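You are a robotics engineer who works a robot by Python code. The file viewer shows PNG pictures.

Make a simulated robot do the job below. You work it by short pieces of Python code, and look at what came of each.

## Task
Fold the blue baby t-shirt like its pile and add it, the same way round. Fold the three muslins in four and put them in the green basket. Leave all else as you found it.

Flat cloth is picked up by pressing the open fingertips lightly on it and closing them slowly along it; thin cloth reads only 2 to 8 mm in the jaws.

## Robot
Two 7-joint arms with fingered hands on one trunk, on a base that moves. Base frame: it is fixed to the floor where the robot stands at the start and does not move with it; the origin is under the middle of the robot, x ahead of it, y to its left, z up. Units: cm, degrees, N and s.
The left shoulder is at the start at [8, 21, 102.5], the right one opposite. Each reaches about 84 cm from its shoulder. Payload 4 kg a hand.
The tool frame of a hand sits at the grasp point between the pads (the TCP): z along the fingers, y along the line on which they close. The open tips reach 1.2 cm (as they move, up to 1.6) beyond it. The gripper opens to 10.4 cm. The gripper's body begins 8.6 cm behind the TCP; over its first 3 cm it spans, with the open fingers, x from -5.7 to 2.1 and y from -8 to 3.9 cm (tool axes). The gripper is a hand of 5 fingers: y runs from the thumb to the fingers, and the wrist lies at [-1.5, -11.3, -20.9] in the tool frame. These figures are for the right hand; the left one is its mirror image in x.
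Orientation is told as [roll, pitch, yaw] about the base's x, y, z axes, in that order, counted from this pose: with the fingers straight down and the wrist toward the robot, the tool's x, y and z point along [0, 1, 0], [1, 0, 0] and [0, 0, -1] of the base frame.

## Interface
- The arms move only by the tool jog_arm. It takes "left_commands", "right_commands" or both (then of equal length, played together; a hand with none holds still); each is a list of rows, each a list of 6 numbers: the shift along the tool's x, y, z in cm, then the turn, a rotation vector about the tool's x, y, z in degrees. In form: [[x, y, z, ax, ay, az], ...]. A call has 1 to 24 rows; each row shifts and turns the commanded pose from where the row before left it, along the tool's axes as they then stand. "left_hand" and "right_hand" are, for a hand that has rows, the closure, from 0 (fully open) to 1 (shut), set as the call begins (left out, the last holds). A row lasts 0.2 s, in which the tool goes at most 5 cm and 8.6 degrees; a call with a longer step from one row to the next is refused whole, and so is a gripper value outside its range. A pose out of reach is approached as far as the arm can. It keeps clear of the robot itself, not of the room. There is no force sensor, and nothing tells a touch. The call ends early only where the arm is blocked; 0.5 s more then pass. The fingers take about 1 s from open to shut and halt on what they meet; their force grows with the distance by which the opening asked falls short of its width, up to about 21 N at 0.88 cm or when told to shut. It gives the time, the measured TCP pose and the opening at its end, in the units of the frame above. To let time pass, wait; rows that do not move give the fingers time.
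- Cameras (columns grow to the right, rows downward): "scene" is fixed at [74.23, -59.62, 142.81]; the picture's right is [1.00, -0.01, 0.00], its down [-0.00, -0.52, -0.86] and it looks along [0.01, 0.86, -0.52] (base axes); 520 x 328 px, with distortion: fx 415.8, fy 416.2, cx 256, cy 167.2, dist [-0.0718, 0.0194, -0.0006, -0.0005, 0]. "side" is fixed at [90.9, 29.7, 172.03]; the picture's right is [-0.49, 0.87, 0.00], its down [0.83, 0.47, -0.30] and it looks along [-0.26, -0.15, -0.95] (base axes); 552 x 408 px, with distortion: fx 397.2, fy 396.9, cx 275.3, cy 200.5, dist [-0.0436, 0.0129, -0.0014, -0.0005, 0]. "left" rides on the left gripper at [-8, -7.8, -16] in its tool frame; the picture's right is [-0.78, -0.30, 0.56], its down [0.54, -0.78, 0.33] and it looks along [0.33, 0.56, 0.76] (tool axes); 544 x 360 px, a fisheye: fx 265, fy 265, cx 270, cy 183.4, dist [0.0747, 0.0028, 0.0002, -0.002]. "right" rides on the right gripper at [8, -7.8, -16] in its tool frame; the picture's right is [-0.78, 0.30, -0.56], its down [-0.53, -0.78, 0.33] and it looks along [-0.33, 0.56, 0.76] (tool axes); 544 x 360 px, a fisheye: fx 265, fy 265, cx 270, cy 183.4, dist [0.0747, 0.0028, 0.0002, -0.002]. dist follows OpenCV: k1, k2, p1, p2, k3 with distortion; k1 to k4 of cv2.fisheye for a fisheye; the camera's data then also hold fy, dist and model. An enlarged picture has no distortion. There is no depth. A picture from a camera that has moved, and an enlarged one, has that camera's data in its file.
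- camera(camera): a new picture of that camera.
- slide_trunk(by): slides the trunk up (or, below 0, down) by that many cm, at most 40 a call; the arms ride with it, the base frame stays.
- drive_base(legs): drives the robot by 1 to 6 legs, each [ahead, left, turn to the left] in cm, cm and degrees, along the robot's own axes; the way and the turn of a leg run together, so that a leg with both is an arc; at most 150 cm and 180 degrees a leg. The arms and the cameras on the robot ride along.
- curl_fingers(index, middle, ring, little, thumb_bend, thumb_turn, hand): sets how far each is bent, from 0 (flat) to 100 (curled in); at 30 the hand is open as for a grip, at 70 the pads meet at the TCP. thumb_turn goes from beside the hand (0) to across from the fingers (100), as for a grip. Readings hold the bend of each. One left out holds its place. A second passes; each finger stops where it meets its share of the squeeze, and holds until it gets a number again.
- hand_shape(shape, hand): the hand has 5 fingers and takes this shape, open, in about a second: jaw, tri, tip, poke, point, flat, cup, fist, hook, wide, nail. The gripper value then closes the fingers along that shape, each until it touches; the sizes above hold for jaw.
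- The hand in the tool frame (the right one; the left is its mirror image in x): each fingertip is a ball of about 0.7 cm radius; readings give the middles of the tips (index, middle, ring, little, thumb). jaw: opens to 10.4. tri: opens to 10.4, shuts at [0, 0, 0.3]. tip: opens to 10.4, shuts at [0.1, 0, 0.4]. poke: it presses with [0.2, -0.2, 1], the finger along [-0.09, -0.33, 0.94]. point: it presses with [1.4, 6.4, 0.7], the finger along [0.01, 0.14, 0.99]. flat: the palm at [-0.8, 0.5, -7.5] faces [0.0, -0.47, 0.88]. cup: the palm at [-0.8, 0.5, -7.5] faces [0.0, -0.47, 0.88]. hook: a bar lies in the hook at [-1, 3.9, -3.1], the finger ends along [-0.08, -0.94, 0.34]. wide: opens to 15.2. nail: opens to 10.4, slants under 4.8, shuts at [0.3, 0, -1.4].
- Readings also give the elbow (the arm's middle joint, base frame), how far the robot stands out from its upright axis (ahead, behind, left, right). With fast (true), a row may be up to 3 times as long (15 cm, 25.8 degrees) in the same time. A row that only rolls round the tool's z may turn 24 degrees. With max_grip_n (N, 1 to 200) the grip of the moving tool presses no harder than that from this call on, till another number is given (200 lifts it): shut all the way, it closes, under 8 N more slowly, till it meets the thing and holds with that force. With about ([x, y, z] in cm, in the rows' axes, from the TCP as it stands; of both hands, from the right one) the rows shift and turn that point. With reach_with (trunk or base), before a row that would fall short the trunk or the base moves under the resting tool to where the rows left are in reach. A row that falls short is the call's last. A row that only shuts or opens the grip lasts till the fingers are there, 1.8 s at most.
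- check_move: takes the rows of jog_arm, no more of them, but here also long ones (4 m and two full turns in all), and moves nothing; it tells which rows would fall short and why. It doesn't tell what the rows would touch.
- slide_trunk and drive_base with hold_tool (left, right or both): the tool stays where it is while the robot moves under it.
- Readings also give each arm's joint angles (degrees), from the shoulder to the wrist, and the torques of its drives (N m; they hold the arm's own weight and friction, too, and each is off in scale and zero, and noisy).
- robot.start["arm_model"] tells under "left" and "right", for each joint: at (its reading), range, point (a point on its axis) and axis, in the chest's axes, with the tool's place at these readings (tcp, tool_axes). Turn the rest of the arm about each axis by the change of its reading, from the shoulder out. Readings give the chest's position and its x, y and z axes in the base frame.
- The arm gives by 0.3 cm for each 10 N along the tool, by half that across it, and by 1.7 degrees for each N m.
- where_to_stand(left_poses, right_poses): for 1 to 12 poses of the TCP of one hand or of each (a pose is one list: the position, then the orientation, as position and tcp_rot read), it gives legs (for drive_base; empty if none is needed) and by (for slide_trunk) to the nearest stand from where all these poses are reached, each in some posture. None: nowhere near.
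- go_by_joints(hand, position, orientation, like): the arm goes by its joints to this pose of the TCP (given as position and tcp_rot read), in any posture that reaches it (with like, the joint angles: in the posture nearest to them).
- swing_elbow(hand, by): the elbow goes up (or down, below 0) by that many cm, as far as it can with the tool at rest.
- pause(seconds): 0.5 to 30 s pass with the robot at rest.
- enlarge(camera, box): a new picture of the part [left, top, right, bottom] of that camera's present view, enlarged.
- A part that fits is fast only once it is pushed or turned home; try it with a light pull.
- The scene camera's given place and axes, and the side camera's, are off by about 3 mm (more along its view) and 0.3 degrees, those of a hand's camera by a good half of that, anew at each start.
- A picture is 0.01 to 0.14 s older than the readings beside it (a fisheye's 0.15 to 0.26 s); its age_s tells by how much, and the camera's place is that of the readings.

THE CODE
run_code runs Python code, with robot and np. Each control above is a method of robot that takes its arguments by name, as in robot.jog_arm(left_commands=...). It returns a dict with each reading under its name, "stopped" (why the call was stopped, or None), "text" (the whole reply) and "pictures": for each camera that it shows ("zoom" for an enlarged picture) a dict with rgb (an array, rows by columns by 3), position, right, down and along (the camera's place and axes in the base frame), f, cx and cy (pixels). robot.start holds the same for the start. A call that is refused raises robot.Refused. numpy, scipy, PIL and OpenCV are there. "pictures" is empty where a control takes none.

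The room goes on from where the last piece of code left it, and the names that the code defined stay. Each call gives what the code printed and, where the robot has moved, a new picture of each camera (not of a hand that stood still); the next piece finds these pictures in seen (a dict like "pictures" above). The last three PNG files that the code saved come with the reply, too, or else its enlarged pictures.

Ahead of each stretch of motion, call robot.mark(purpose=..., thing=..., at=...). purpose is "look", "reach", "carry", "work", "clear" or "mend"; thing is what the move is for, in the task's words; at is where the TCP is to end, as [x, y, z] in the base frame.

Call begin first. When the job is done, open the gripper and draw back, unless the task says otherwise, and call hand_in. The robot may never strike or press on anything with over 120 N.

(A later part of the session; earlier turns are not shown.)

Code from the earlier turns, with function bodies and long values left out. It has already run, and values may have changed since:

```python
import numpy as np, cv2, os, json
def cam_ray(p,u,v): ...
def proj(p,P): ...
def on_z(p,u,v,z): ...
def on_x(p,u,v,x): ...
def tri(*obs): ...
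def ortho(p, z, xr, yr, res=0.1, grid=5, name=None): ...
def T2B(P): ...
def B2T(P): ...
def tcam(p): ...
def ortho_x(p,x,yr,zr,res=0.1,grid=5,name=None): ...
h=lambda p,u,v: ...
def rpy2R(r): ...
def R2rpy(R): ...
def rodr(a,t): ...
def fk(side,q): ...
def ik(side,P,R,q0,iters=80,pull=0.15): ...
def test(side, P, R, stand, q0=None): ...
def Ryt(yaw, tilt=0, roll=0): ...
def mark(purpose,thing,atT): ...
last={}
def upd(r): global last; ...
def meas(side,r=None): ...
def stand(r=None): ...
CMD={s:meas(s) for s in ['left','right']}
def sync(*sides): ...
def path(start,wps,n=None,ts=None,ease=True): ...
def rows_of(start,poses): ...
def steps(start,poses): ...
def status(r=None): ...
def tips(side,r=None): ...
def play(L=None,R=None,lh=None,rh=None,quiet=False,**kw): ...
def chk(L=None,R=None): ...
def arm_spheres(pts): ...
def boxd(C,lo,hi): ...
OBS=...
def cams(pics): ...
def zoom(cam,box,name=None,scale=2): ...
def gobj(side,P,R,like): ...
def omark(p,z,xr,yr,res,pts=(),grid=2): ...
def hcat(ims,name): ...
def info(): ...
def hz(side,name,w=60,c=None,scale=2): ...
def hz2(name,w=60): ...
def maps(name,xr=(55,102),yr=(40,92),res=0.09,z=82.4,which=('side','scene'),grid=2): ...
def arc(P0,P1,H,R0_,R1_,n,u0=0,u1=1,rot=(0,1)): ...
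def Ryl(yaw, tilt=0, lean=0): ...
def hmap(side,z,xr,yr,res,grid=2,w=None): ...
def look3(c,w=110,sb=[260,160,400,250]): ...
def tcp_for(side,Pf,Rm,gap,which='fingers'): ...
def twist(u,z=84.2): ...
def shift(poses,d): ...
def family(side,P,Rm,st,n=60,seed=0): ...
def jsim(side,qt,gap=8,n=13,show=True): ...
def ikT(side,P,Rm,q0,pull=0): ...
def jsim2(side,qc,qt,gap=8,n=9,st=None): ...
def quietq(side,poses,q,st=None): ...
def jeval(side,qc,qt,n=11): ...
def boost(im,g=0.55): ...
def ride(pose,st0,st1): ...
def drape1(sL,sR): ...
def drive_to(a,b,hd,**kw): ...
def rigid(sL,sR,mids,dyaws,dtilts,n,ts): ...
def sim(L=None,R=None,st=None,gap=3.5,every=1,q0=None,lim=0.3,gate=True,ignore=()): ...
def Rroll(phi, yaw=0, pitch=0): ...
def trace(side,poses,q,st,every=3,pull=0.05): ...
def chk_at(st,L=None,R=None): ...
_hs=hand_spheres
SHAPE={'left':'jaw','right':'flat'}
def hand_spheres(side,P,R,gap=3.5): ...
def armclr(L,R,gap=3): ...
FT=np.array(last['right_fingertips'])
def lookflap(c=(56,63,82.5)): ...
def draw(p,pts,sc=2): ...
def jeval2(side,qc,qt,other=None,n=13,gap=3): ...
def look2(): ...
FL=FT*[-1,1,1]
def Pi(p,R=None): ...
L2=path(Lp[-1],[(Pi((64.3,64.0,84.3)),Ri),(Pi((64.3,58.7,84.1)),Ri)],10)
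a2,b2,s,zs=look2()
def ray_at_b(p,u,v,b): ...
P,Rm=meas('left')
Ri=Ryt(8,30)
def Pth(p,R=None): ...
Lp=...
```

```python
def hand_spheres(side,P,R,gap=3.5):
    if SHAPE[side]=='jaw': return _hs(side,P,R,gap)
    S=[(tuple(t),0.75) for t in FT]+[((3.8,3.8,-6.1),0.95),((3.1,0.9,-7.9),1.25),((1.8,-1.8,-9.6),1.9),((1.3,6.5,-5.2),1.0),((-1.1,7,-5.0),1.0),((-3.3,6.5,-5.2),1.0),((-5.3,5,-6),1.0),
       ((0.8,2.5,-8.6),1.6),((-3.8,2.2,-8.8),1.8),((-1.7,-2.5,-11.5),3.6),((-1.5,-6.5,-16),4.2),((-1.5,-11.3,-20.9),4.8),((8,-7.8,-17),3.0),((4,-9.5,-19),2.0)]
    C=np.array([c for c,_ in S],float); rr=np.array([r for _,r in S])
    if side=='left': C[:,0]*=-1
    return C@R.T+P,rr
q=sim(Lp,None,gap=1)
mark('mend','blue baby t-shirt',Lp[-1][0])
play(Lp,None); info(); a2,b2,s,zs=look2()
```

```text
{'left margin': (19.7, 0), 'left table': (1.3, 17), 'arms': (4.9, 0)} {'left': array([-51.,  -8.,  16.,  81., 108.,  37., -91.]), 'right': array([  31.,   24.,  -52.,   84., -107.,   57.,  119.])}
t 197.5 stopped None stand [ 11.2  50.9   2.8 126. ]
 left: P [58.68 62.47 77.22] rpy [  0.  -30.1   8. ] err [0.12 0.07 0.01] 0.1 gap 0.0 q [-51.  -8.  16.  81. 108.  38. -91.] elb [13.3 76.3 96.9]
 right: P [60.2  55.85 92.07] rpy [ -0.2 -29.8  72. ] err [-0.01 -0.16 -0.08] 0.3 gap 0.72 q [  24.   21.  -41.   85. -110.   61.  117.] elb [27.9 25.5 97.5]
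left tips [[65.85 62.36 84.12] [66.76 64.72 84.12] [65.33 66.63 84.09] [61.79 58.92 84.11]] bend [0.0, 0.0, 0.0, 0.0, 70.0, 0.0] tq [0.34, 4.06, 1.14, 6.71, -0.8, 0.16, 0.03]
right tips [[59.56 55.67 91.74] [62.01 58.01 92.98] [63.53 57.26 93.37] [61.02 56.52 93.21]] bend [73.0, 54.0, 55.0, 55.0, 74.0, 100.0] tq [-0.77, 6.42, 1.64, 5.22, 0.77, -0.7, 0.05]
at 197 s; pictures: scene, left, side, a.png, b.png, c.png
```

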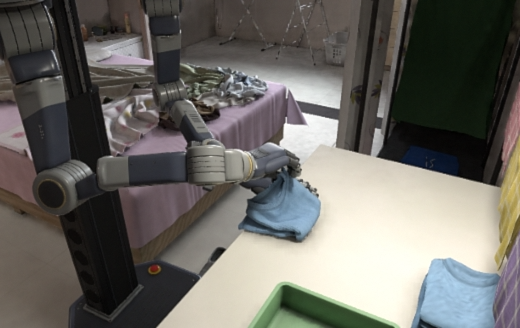

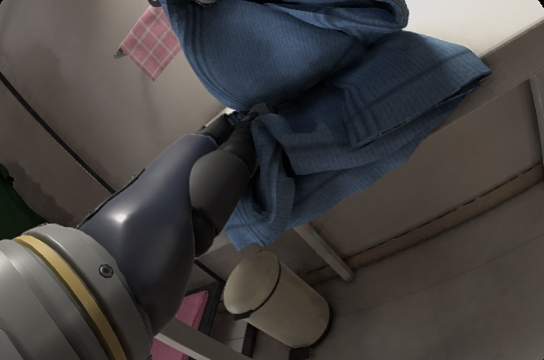

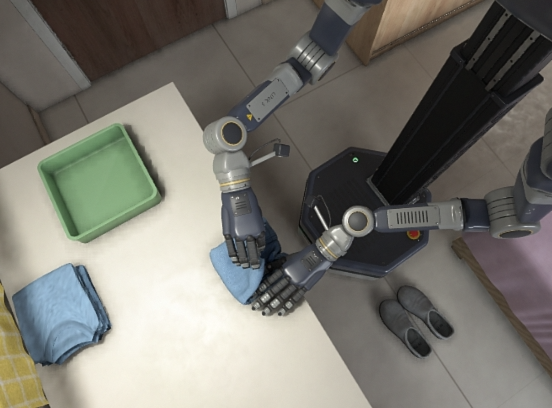

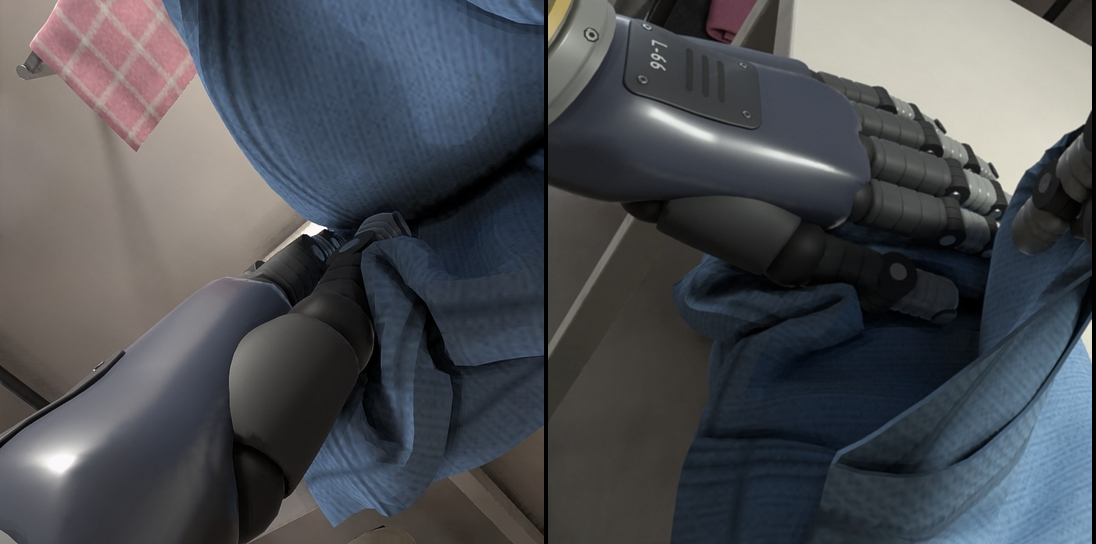

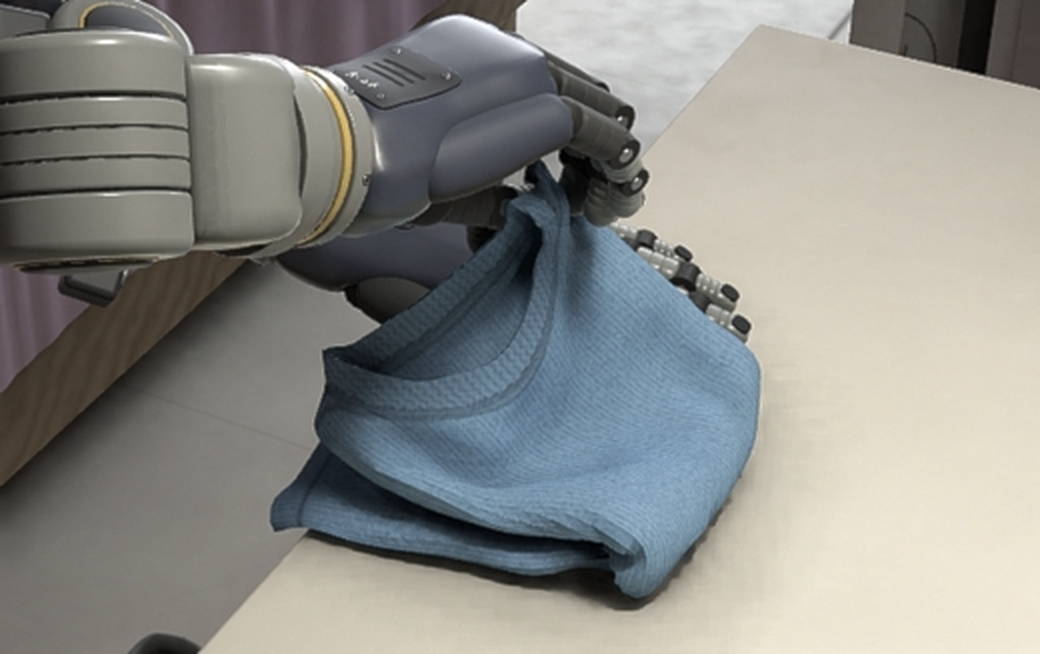

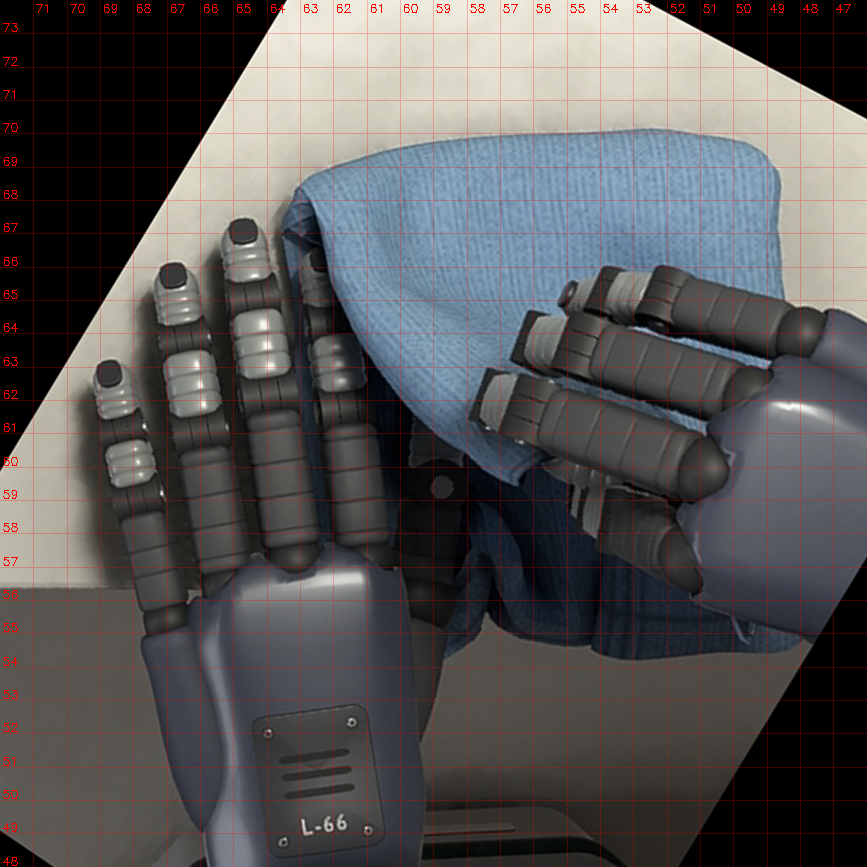

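```python
Lp=path(CMD['left'],[(Pth((61.6,57.7,83.95)),Ri),(Pth((61.6,57.6,83.7)),Ri)],4,ts=[0.6,1])
Lp+=path(Lp[-1],[(Pth((61.2,57.9,85.4)),Ri),(Pth((61.0,61.5,86.2)),Ri)],6,ts=[0.45,1])
q=sim(Lp,None,gap=1)
mark('mend','blue baby t-shirt',Lp[-1][0])
play(Lp,None); a2,b2,s,zs=look2()
```

```text
{'left table': (0.9, 3), 'arms': (4.2, 6)} {'left': array([-45., -13.,  15.,  88., 113.,  34., -99.]), 'right': array([  28.,   22.,  -48.,   84., -108.,   58.,  118.])}
t 200.7 stopped None stand [ 11.2  50.9   2.8 126. ]
 left: P [57.95 65.19 79.34] rpy [  0.  -30.1   8. ] err [-0.01 -0.01  0.03] 0.1 gap 0.0 q [-49. -13.  18.  88. 114.  35. -98.] elb [11.5 77.6 97. ]
 right: P [60.2  55.85 92.06] rpy [ -0.2 -29.8  72. ] err [-0.01 -0.16 -0.09] 0.3 gap 0.72 q [  24.   21.  -41.   85. -110.   61.  117.] elb [27.9 25.5 97.5]
at 201 s; pictures: scene, left, side, a.png, b.png, c.png
```

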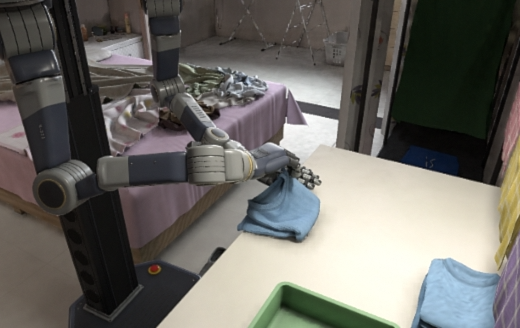

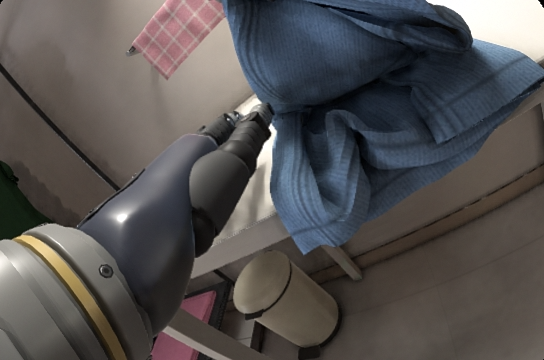

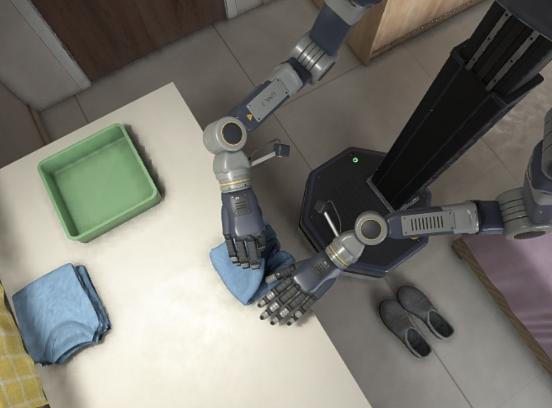

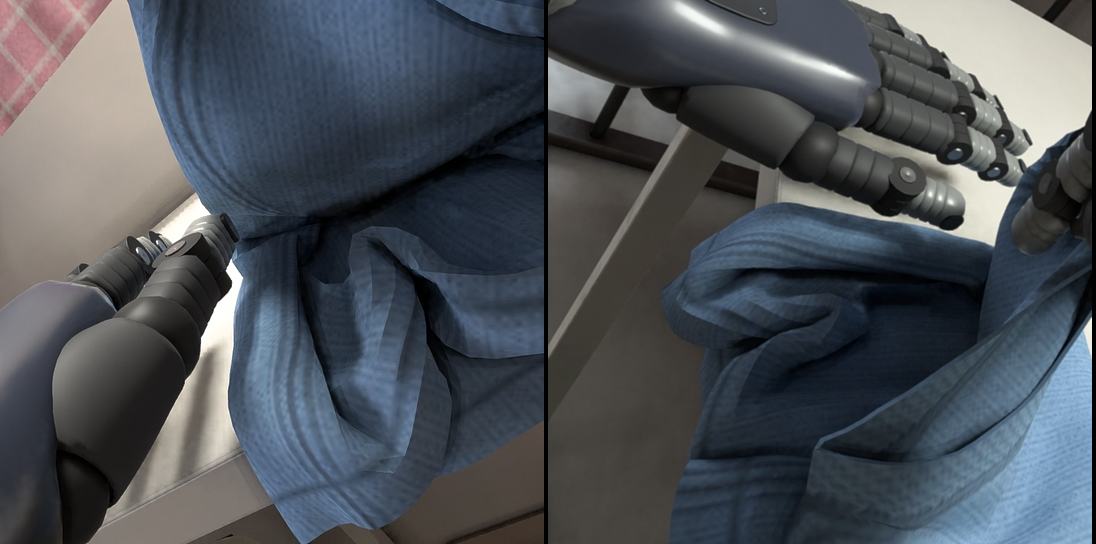

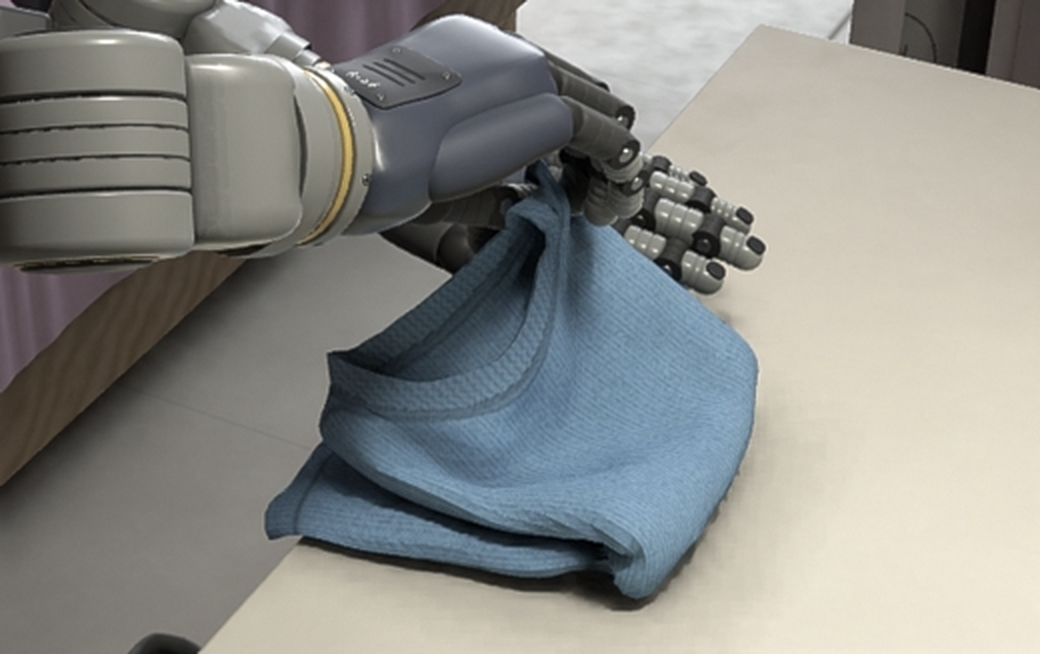

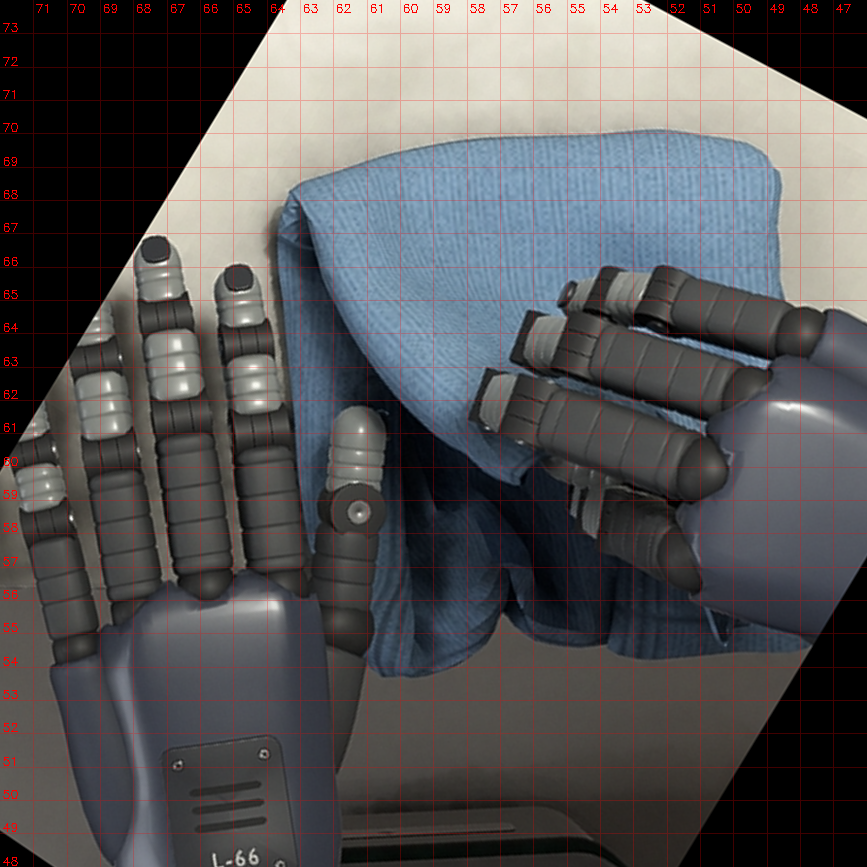

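```python
Rj=Ryt(8,36)
Lp=path(CMD['left'],[(Pth((61.2,61.6,84.45)),Ri),(Pth((61.2,60.6,84.2)),Ri),(Pth((61.2,58.6,84.15)),Ri)],8,ts=[0.4,0.62,1])
Lp+=path(Lp[-1],[(Pth((60.6,58.8,86.4),Rj),Rj),(Pth((59.8,57.1,86.6),Rj),Rj),(Pth((58.6,57.0,84.6),Rj),Rj),(Pth((56.2,57.0,84.1),Rj),Rj),(Pth((53.0,58.5,86),Rj),Rj),(Pth((47,63,87),Rj),Rj)],19,ts=[0.16,0.3,0.48,0.64,0.8,1])
q=sim(Lp,None,gap=1)
mark('mend','blue baby t-shirt',Lp[-1][0])
play(Lp,None); a2,b2,s,zs=look2()
```

```text
{'left table': (1.4, 7), 'arms': (3.3, 13)} {'left': array([-45., -35.,  -3.,  96.,  87.,  50., -67.]), 'right': array([  33.,   25.,  -56.,   84., -105.,   55.,  119.])}
t 207.0 stopped None stand [ 11.   50.9   2.8 126.2]
 left: P [44.58 66.79 79.89] rpy [ -0.4 -36.2   8.2] err [-0.11 -0.01  0.  ] 0.4 gap 0.0 q [-58. -35.   0.  96.  93.  58. -66.] elb [  6.7  87.5 102.7]
 right: P [60.19 55.89 92.07] rpy [ -0.2 -29.8  72.2] err [-0.02 -0.12 -0.08] 0.3 gap 0.72 q [  24.   21.  -41.   84. -110.   60.  117.] elb [28.  25.3 97.5]
at 207 s; pictures: scene, left, side, a.png, b.png, c.png
```

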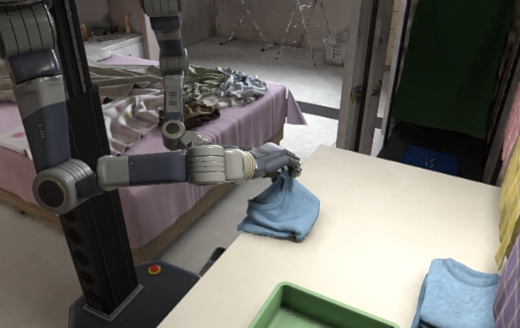

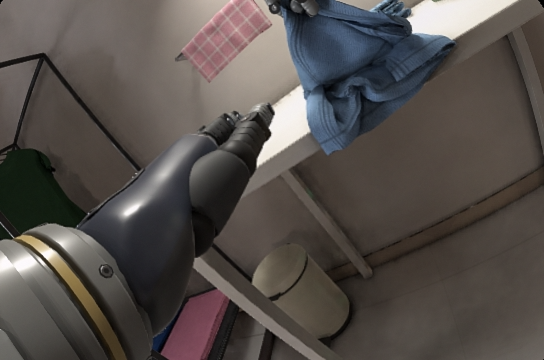

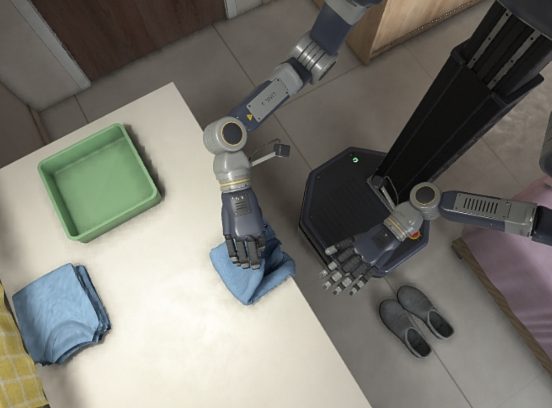

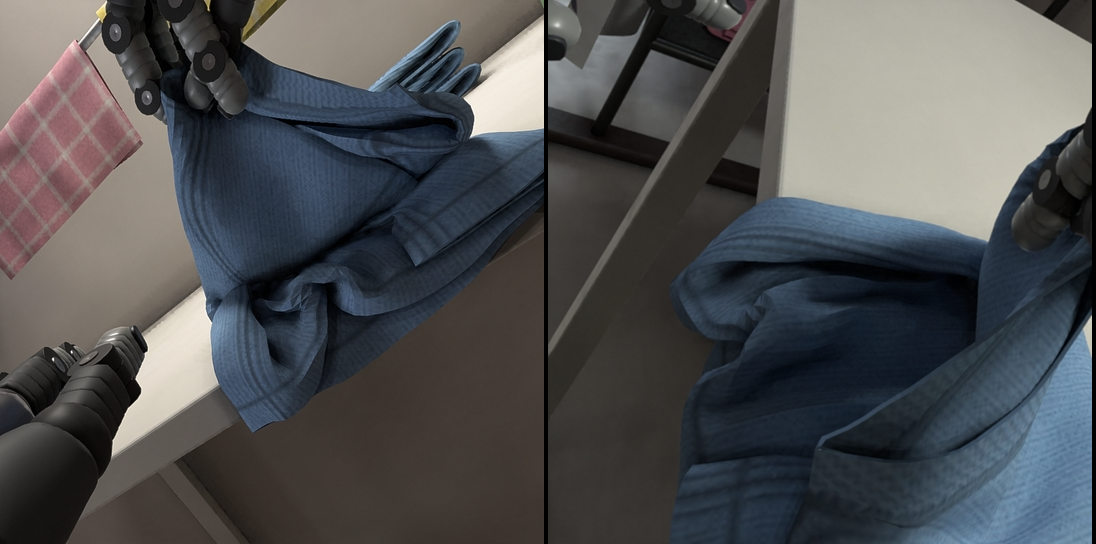

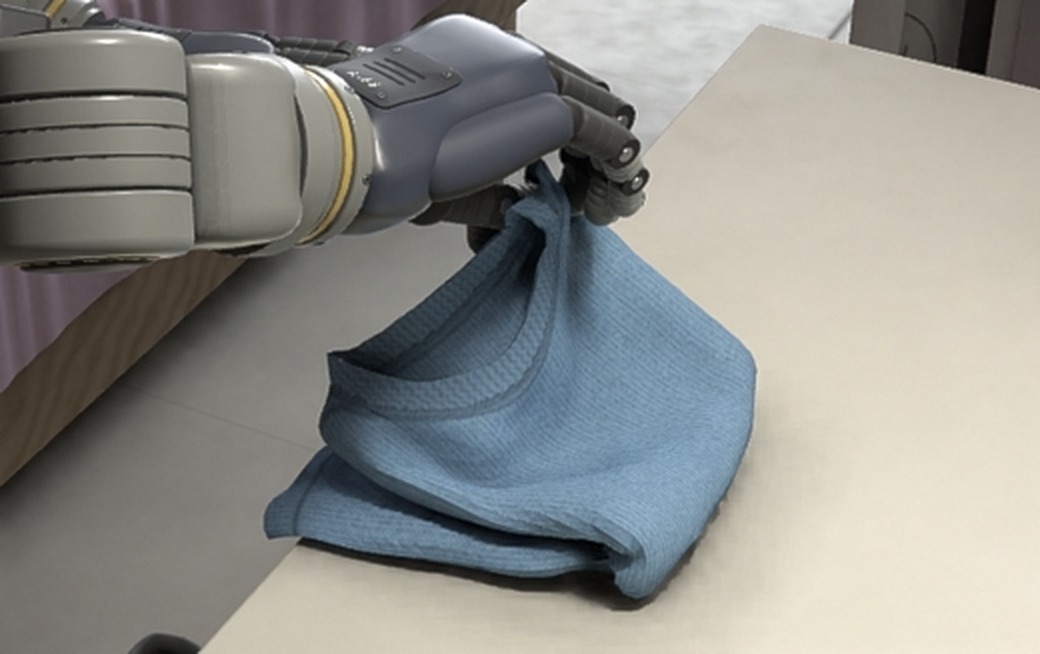

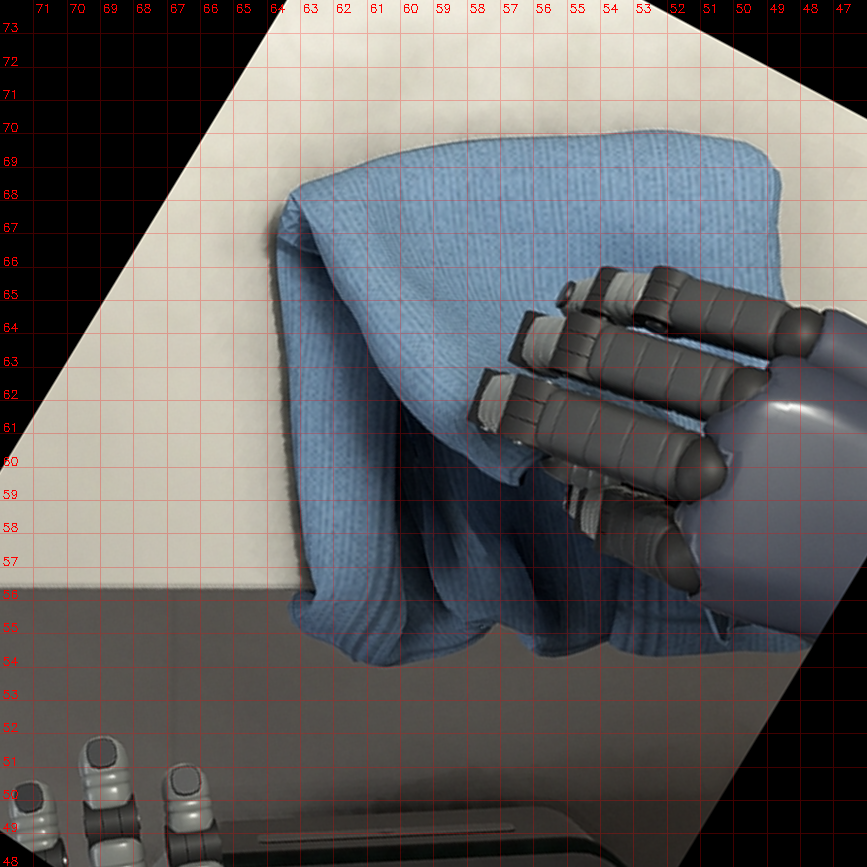

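```python
P,Rm=meas('right'); tp=tips('right'); pin_t=Rm.T@((tp[1]+tp[4])/2-P); print(pin_t)
R3=Ryt(56,52)
W=[(np.array([57.6,60.0,89.8])-Ryt(62,44)@pin_t,Ryt(62,44)),(np.array([55.6,60.7,85.9])-R3@pin_t,R3)]
Rr=path(CMD['right'],W,10)
q=sim(None,Rr,gap=1)
mark('mend','blue baby t-shirt',Rr[-1][0])
play(None,Rr); info(); a2,b2,s,zs=look2()
```

```text
[-0.8  2.  -0. ]
{'right table': (3.4, 9), 'arms': (4.5, 9)} {'left': array([-48., -35.,  -2.,  96.,  89.,  52., -67.]), 'right': array([ 29.,  -7., -43.,  75., -73.,  42.,  61.])}
t 209.6 stopped None stand [ 10.9  50.9   2.8 126.2]
 left: P [44.62 66.78 79.88] rpy [ -0.3 -36.2   8.2] err [-0.07 -0.02 -0.01] 0.3 gap 0.0 q [-58. -34.   1.  96.  93.  58. -66.] elb [  7.   87.4 102.2]
 right: P [54.16 59.9  84.3 ] rpy [ -0.3 -51.8  56.1] err [-0.08 -0.22  0.01] 0.3 gap 0.71 q [ 28.  -7. -40.  76. -73.  42.  61.] elb [14.7 31.6 96.7]
left tips [[51.02 66.6  87.5 ] [51.92 68.96 87.62] [50.5  70.87 87.46] [46.98 63.16 87.03]] bend [0.0, 0.0, 0.0, 0.0, 70.0, 0.0] tq [0.51, -1.46, 2.04, 5.95, -1.1, 0.68, 0.03]
right tips [[53.57 60.04 83.86] [56.19 61.04 86.13] [57.38 59.8  86.39] [54.85 59.92 85.69]] bend [73.0, 54.0, 55.0, 55.0, 74.0, 100.0] tq [-1.19, 1.48, -0.1, 5.93, 0.48, 0.64, 0.06]
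at 210 s; pictures: scene, right, side, a.png, b.png, c.png
```

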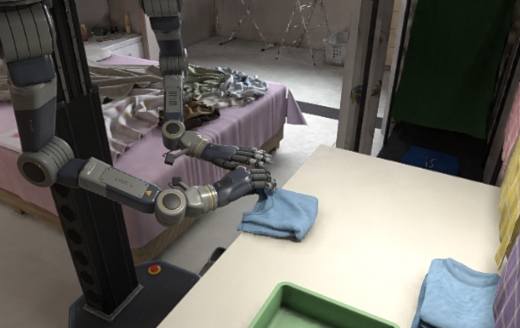

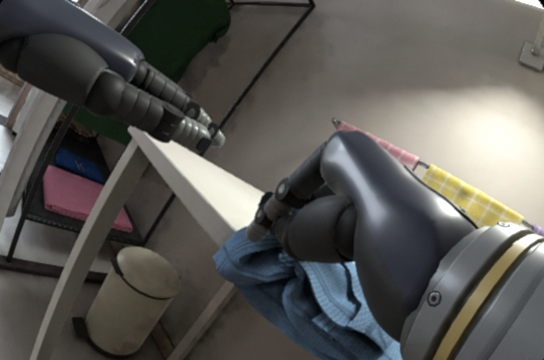

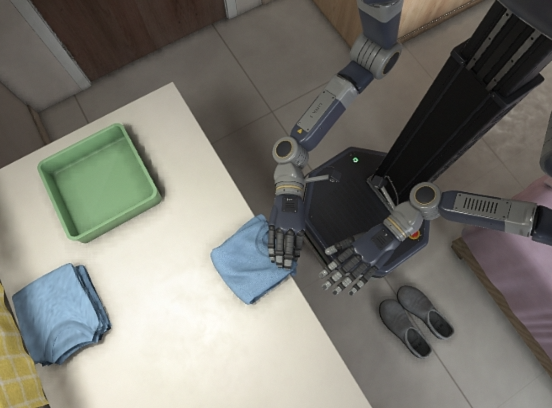

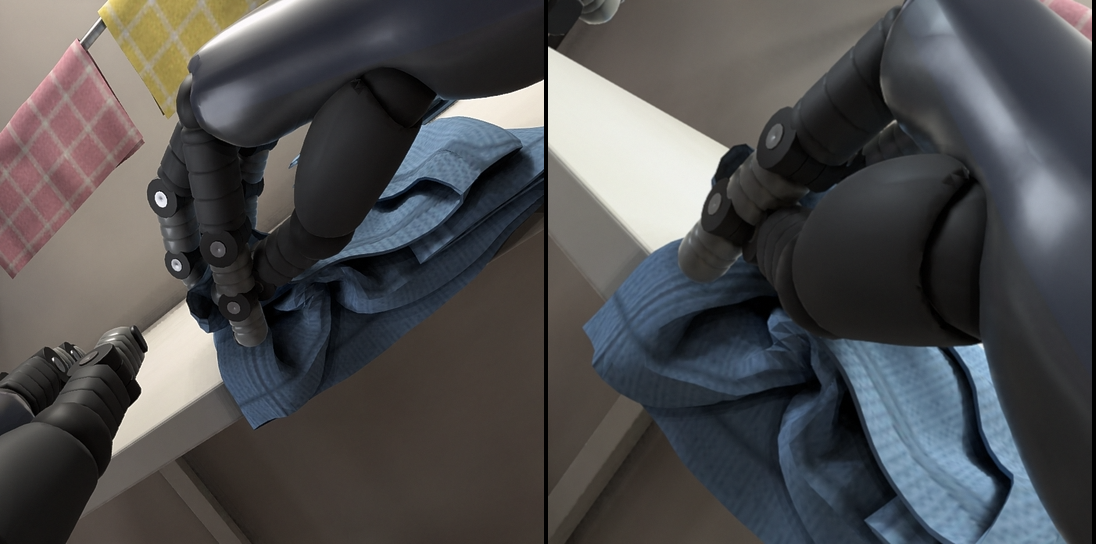

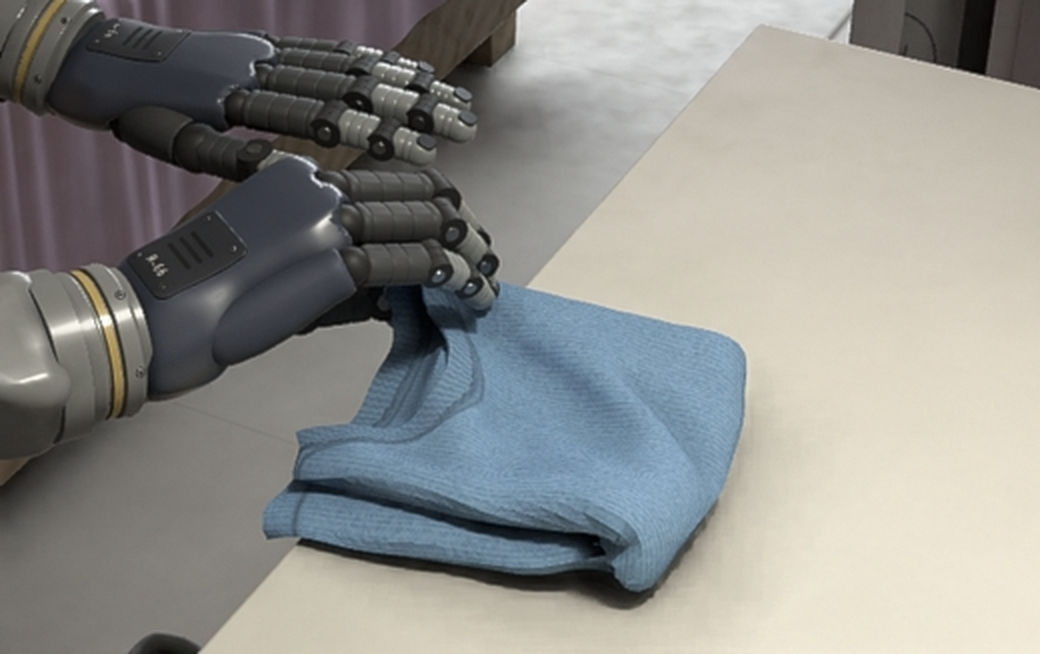

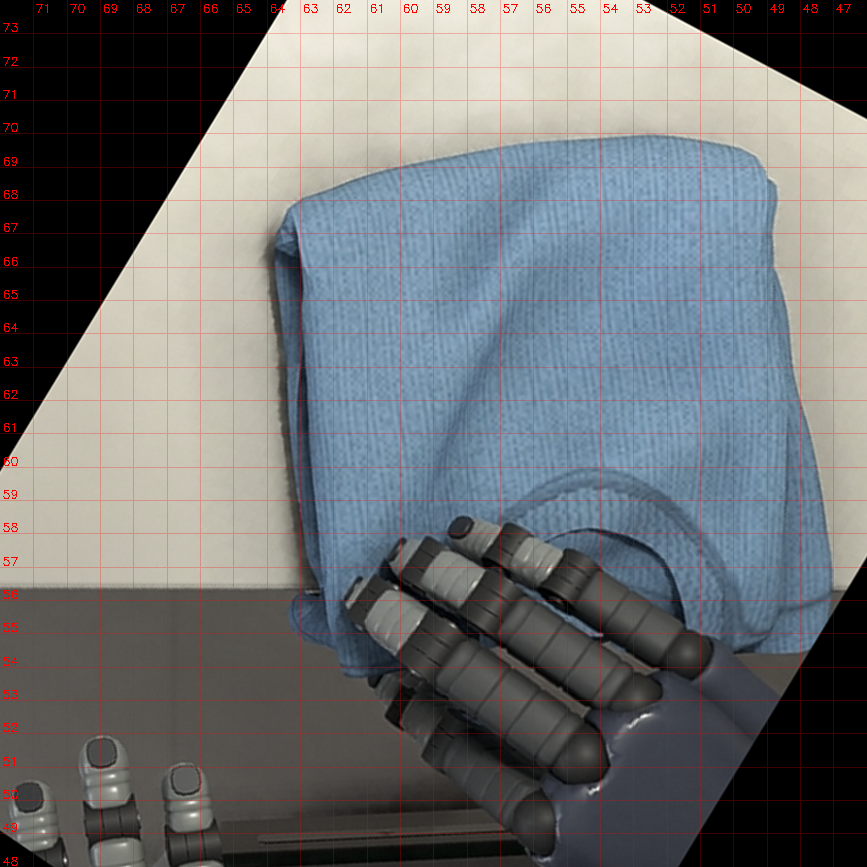

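```python
mark('clear','blue baby t-shirt',(49,55,86))
upd(robot.curl_fingers(middle=43,ring=43,little=43,thumb_bend=69,hand='right')); print(tips('right').round(1))
P=CMD['right'][0]
Rr=path(CMD['right'],[(P+[-2.4,-0.8,-0.5],R3),(P+[-5,-3.5,0.8],R3)],5)
q=sim(None,Rr,gap=1)
play(None,Rr); a2,b2,s,zs=look2()
```

```text
[[53.2 59.2 83.4]
 [56.7 61.7 87.4]
 [58.  60.6 87.6]
 [58.4 58.8 88.2]
 [54.7 59.4 84. ]]
{'right table': (4.2, 0), 'arms': (3.5, 2)} {'left': array([-52., -34.,  -1.,  96.,  91.,  54., -67.]), 'right': array([ 26., -19., -27.,  85., -83.,  53.,  63.])}
t 212.3 stopped None stand [ 10.9  50.9   2.8 126.1]
 left: P [44.61 66.77 79.89] rpy [ -0.3 -36.2   8.2] err [-0.09 -0.03  0.  ] 0.3 gap 0.0 q [-58. -34.   1.  96.  93.  58. -66.] elb [  7.   87.4 102.2]
 right: P [49.17 56.44 84.95] rpy [ -0.2 -51.8  56.1] err [-0.06 -0.18 -0.14] 0.2 gap 0.09 q [ 26. -20. -26.  85. -84.  54.  63.] elb [ 8.6 34.1 98.5]
at 212 s; pictures: scene, right, side, a.png, b.png, c.png
```

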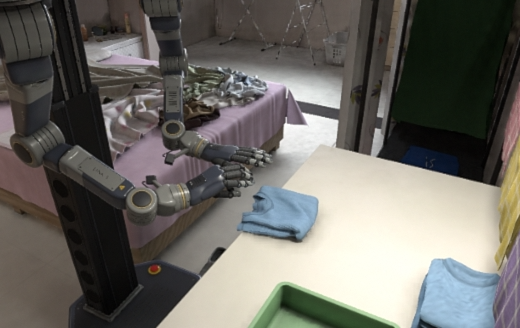

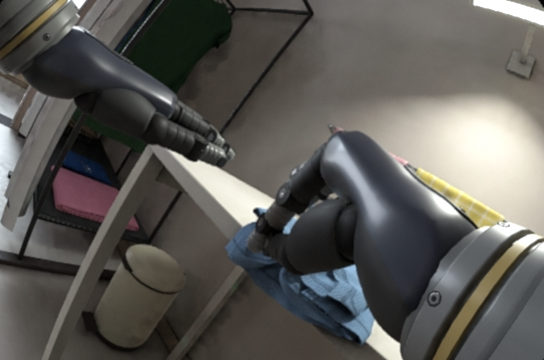

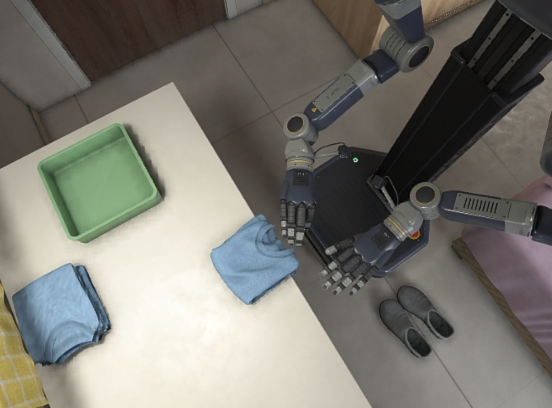

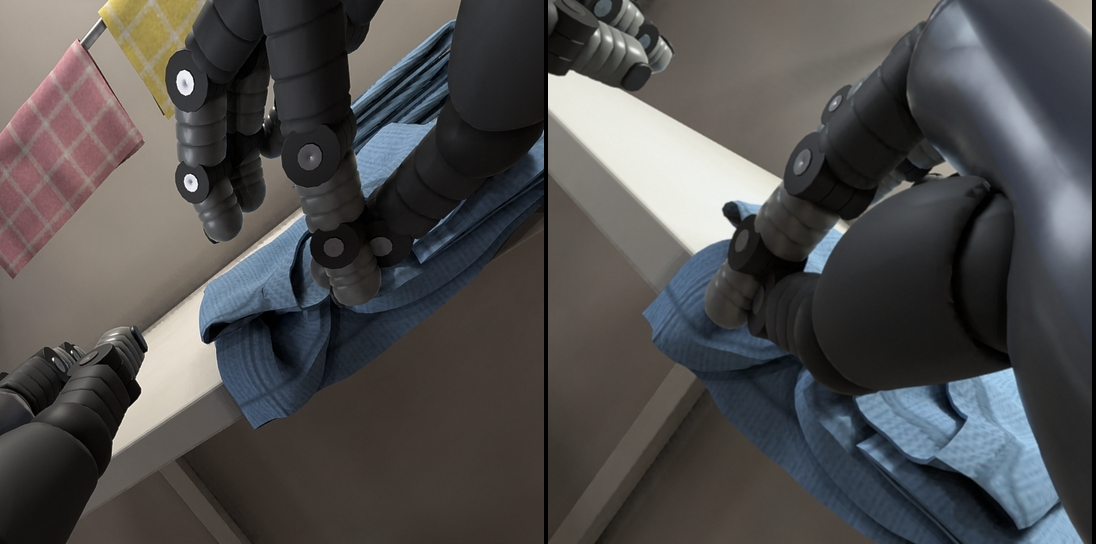

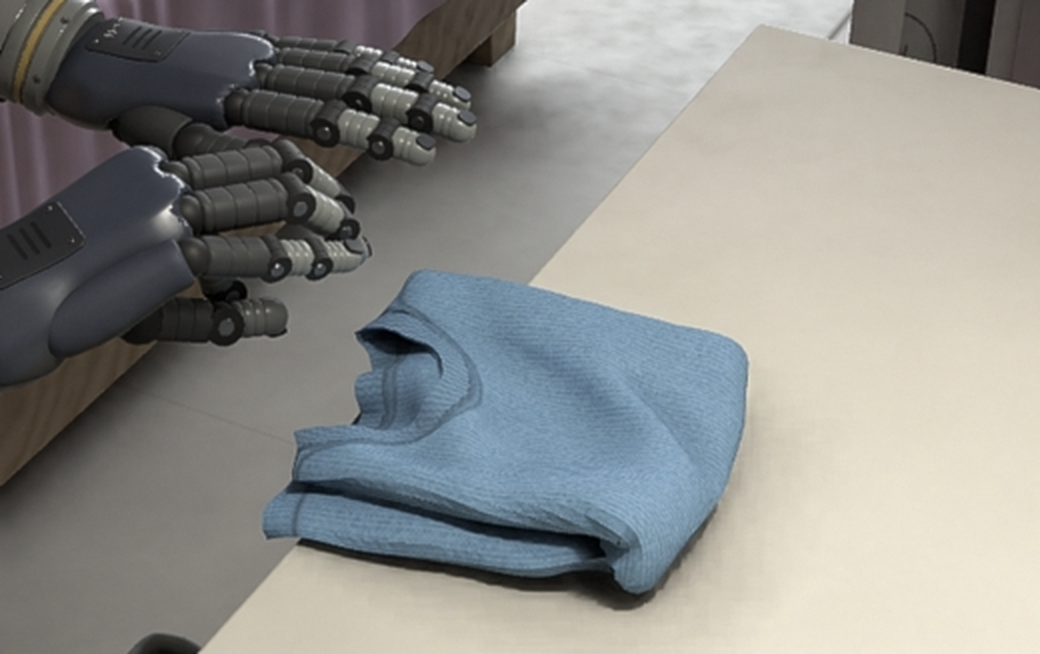

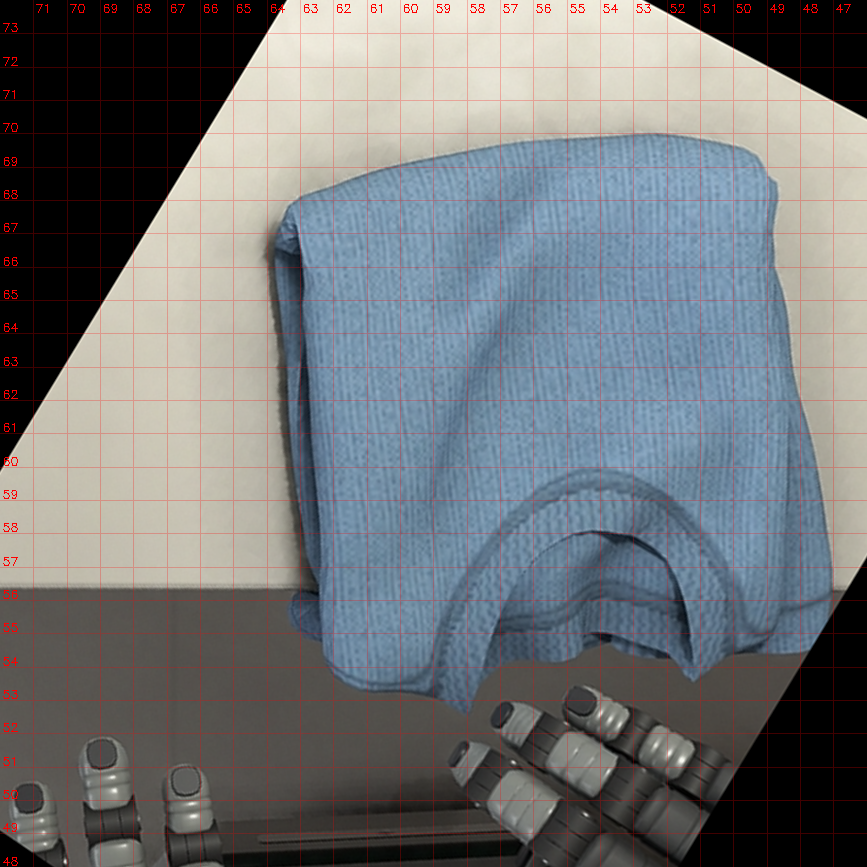

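```python
OBS['muslins']=((103.3,9,100.3),(106.2,90.5,113.5))
def stroke(y0,n=20,c0=(61.5,55.2),c1=(102.4,74),tw=-93,z=84.0):
    return path((np.array([*c0,z]),Ryt(y0,0)),[((72,62,z),Ryt(y0+tw*0.33,0)),((88,71.5,z),Ryt(y0+tw*0.8,0)),((*c1,z),Ryt(y0+tw,0))],n,ts=[0.3,0.7,1])
def seqR(y0):
    A=stroke(y0,12); A=[(np.array([61.5,55.2,84.]),Ryt(y0,0))]+A
    B=path(A[-1],[((101,68,90),Ryt(55,25)),((102.4,66.5,84.2),Ryt(62,35))],4)
    C=path(B[-1],[((102.5,58,91),Ryt(60,45)),((102.6,39,89.3),Ryt(58,45))],6)
    return A+B+C
res=[]
import itertools
for y0 in (125,135):
  S=seqR(y0)
  for st in itertools.product((36,40),(46,52),(10,25),(124,130)):
    fam=[f for f in family('right',*S[0],st,14,seed=1) if f[0][5]<0 and f[0][1]>0 and f[1]>8]
    best=None
    for q,mg,el in fam[:4]:
        Q,m,e=quietq('right',S,q,st)
        sc=(e<0.3,min(m,np.abs(Q[:,5]).min(),Q[:,3].min()))
        if best is None or sc>best[0]: best=(sc,q,el,Q)
    if best and best[0][0]: print(y0,st,round(best[0][1]),best[1].round(0),best[2].round(0),'minq6',np.abs(best[3][:,5]).min().round(),'minq4',best[3][:,3].min().round(),'q5',best[3][:,4].max().round())
```

```text
at 212 s; pictures: none, as the robot has not moved
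```

```python
S=seqR(130); st=(40,52,25,126)
fam=[f for f in family('right',*S[0],st,40,seed=1) if f[0][5]<0]
for q,mg,el in fam: print(q.round(0),round(mg),el.round(0))
fam=[f for f in fam if f[0][1]>0]
q=trace('right',S,max(fam,key=lambda f:f[1])[0],st,1)
```

```text
[-93. -39.  48. 117.  59. -68. -59.] 14 [ 64.  18. 103.]
[  98.   32. -135.  117.   55.  -76.  -65.] 9 [ 60.  19. 101.]
[-79. -30.  43. 117.  54. -78. -66.] 28 [ 59.  20. 101.]
[-75. -28.  41. 117.  52. -80. -68.] 30 [ 57.  21. 100.]
[-46. -21.  24. 117.  45. -91. -77.] 24 [51. 25. 99.]
[-28. -19.  11. 117.  41. -95. -82.] 20 [49. 27. 98.]
[  34.   83. -145.  117.   57.  -11.   -9.] 2 [ 85.  30. 124.]
[ -6. -18.  -6. 117.  36. -99. -87.] 16 [46. 30. 98.]
[  -0.  -19.  -10.  117.   34. -101.  -89.] 14 [46. 31. 98.]
[   3.  -19.  -13.  117.   33. -101.  -90.] 14 [45. 32. 98.]
[  13.  -20.  -20.  117.   31. -103.  -93.] 12 [44. 33. 98.]
[ -89.   61.  133.  117.  -26. -106. -153.] 9 [ 44.  60. 113.]
   r 0 [61.5 55.2 84. ] q [ -89.   60.  133.  117.  -25. -106. -153.] mg 9 err 0.0 elb [ 44.  60. 112.] wr [ 70.  47. 105.]
   r 1 [63.2 56.3 84. ] q [ -87.   61.  131.  116.  -25. -104. -149.] mg 11 err 0.0 elb [ 45.  61. 113.] wr [ 71.  48. 105.]
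   r 2 [65.4 57.8 84. ] q [ -83.   62.  129.  114.  -24. -102. -143.] mg 13 err 0.0 elb [ 46.  61. 113.] wr [ 72.  49. 105.]
   r 3 [68.3 59.7 84. ] q [ -79.   63.  126.  111.  -23.  -97. -136.] mg 18 err 0.0 elb [ 48.  62. 113.] wr [ 74.  49. 105.]
   r 4 [71.7 61.8 84. ] q [ -76.   65.  124.  108.  -23.  -91. -127.] mg 23 err 0.0 elb [ 49.  63. 114.] wr [ 75.  51. 105.]
   r 5 [75.5 64.4 84. ] q [ -72.   67.  121.  103.  -23.  -83. -117.] mg 26 err 0.0 elb [ 51.  64. 115.] wr [ 77.  53. 105.]
   r 6 [79.7 67.3 84. ] q [ -69.   69.  119.   97.  -24.  -72. -106.] mg 28 err 0.0 elb [ 52.  64. 116.] wr [ 79.  56. 105.]
   r 7 [84.  69.9 84. ] q [-66.  71. 117.  90. -27. -61. -94.] mg 30 err 0.0 elb [ 54.  65. 117.] wr [ 81.  59. 105.]
   r 8 [88.4 71.6 84. ] q [-61.  72. 115.  82. -32. -51. -81.] mg 32 err 0.0 elb [ 56.  65. 117.] wr [ 83.  61. 105.]
   r 9 [92.6 72.7 84. ] q [-55.  72. 112.  73. -38. -45. -72.] mg 35 err 0.0 elb [ 59.  65. 117.] wr [ 86.  63. 105.]
   r 10 [96.5 73.4 84. ] q [-49.  72. 110.  64. -45. -41. -62.] mg 37 err 0.0 elb [ 62.  64. 117.] wr [ 89.  64. 105.]
   r 11 [99.8 73.8 84. ] q [-43.  71. 108.  56. -52. -37. -53.] mg 39 err 0.0 elb [ 65.  63. 117.] wr [ 92.  65. 105.]
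   r 12 [102.4  74.   84. ] q [-39.  71. 105.  49. -58. -35. -44.] mg 42 err 0.0 elb [ 67.  63. 117.] wr [ 94.  66. 105.]
   r 13 [101.5  72.   87.7] q [-44.  73. 106.  65. -36. -43. -69.] mg 41 err 0.0 elb [ 64.  64. 118.] wr [ 92.  61. 107.]
   r 14 [101.   69.5  89.8] q [-45.  68. 105.  76. -12. -57. -89.] mg 42 err 0.0 elb [ 64.  63. 115.] wr [ 91.  55. 106.]
   r 15 [101.2  67.5  89.2] q [ -40.   61.  105.   75.    6.  -70. -103.] mg 42 err 0.0 elb [ 65.  61. 112.] wr [ 92.  50. 102.]
   r 16 [102.4  66.5  84.2] q [ -29.   52.  104.   59.   17.  -73. -115.] mg 42 err 0.0 elb [ 69.  57. 108.] wr [94. 47. 95.]
   r 17 [102.4  64.   87.3] q [ -29.   52.  103.   66.   20.  -80. -113.] mg 35 err 0.0 elb [ 69.  57. 108.] wr [93. 44. 97.]
   r 18 [102.5  59.8  90.6] q [ -26.   52.  103.   72.   25.  -89. -111.] mg 26 err 0.0 elb [ 69.  56. 108.] wr [93. 39. 98.]
   r 19 [102.5  54.3  91. ] q [ -19.   49.  101.   72.   28.  -96. -110.] mg 19 err 0.0 elb [ 71.  53. 107.] wr [92. 34. 98.]
   r 20 [102.6  48.3  90.7] q [  -9.   46.   96.   70.   29. -101. -110.] mg 14 err 0.0 elb [ 73.  50. 105.] wr [92. 28. 98.]
   r 21 [102.6  42.9  90.1] q [   3.   44.   90.   66.   30. -105. -110.] mg 10 err 0.0 elb [ 74.  46. 104.] wr [92. 23. 97.]
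   r 22 [102.6  39.   89.3] q [  12.   43.   85.   61.   30. -107. -111.] mg 8 err 0.0 elb [ 75.  43. 104.] wr [92. 19. 96.]
at 212 s; pictures: none, as the robot has not moved
```

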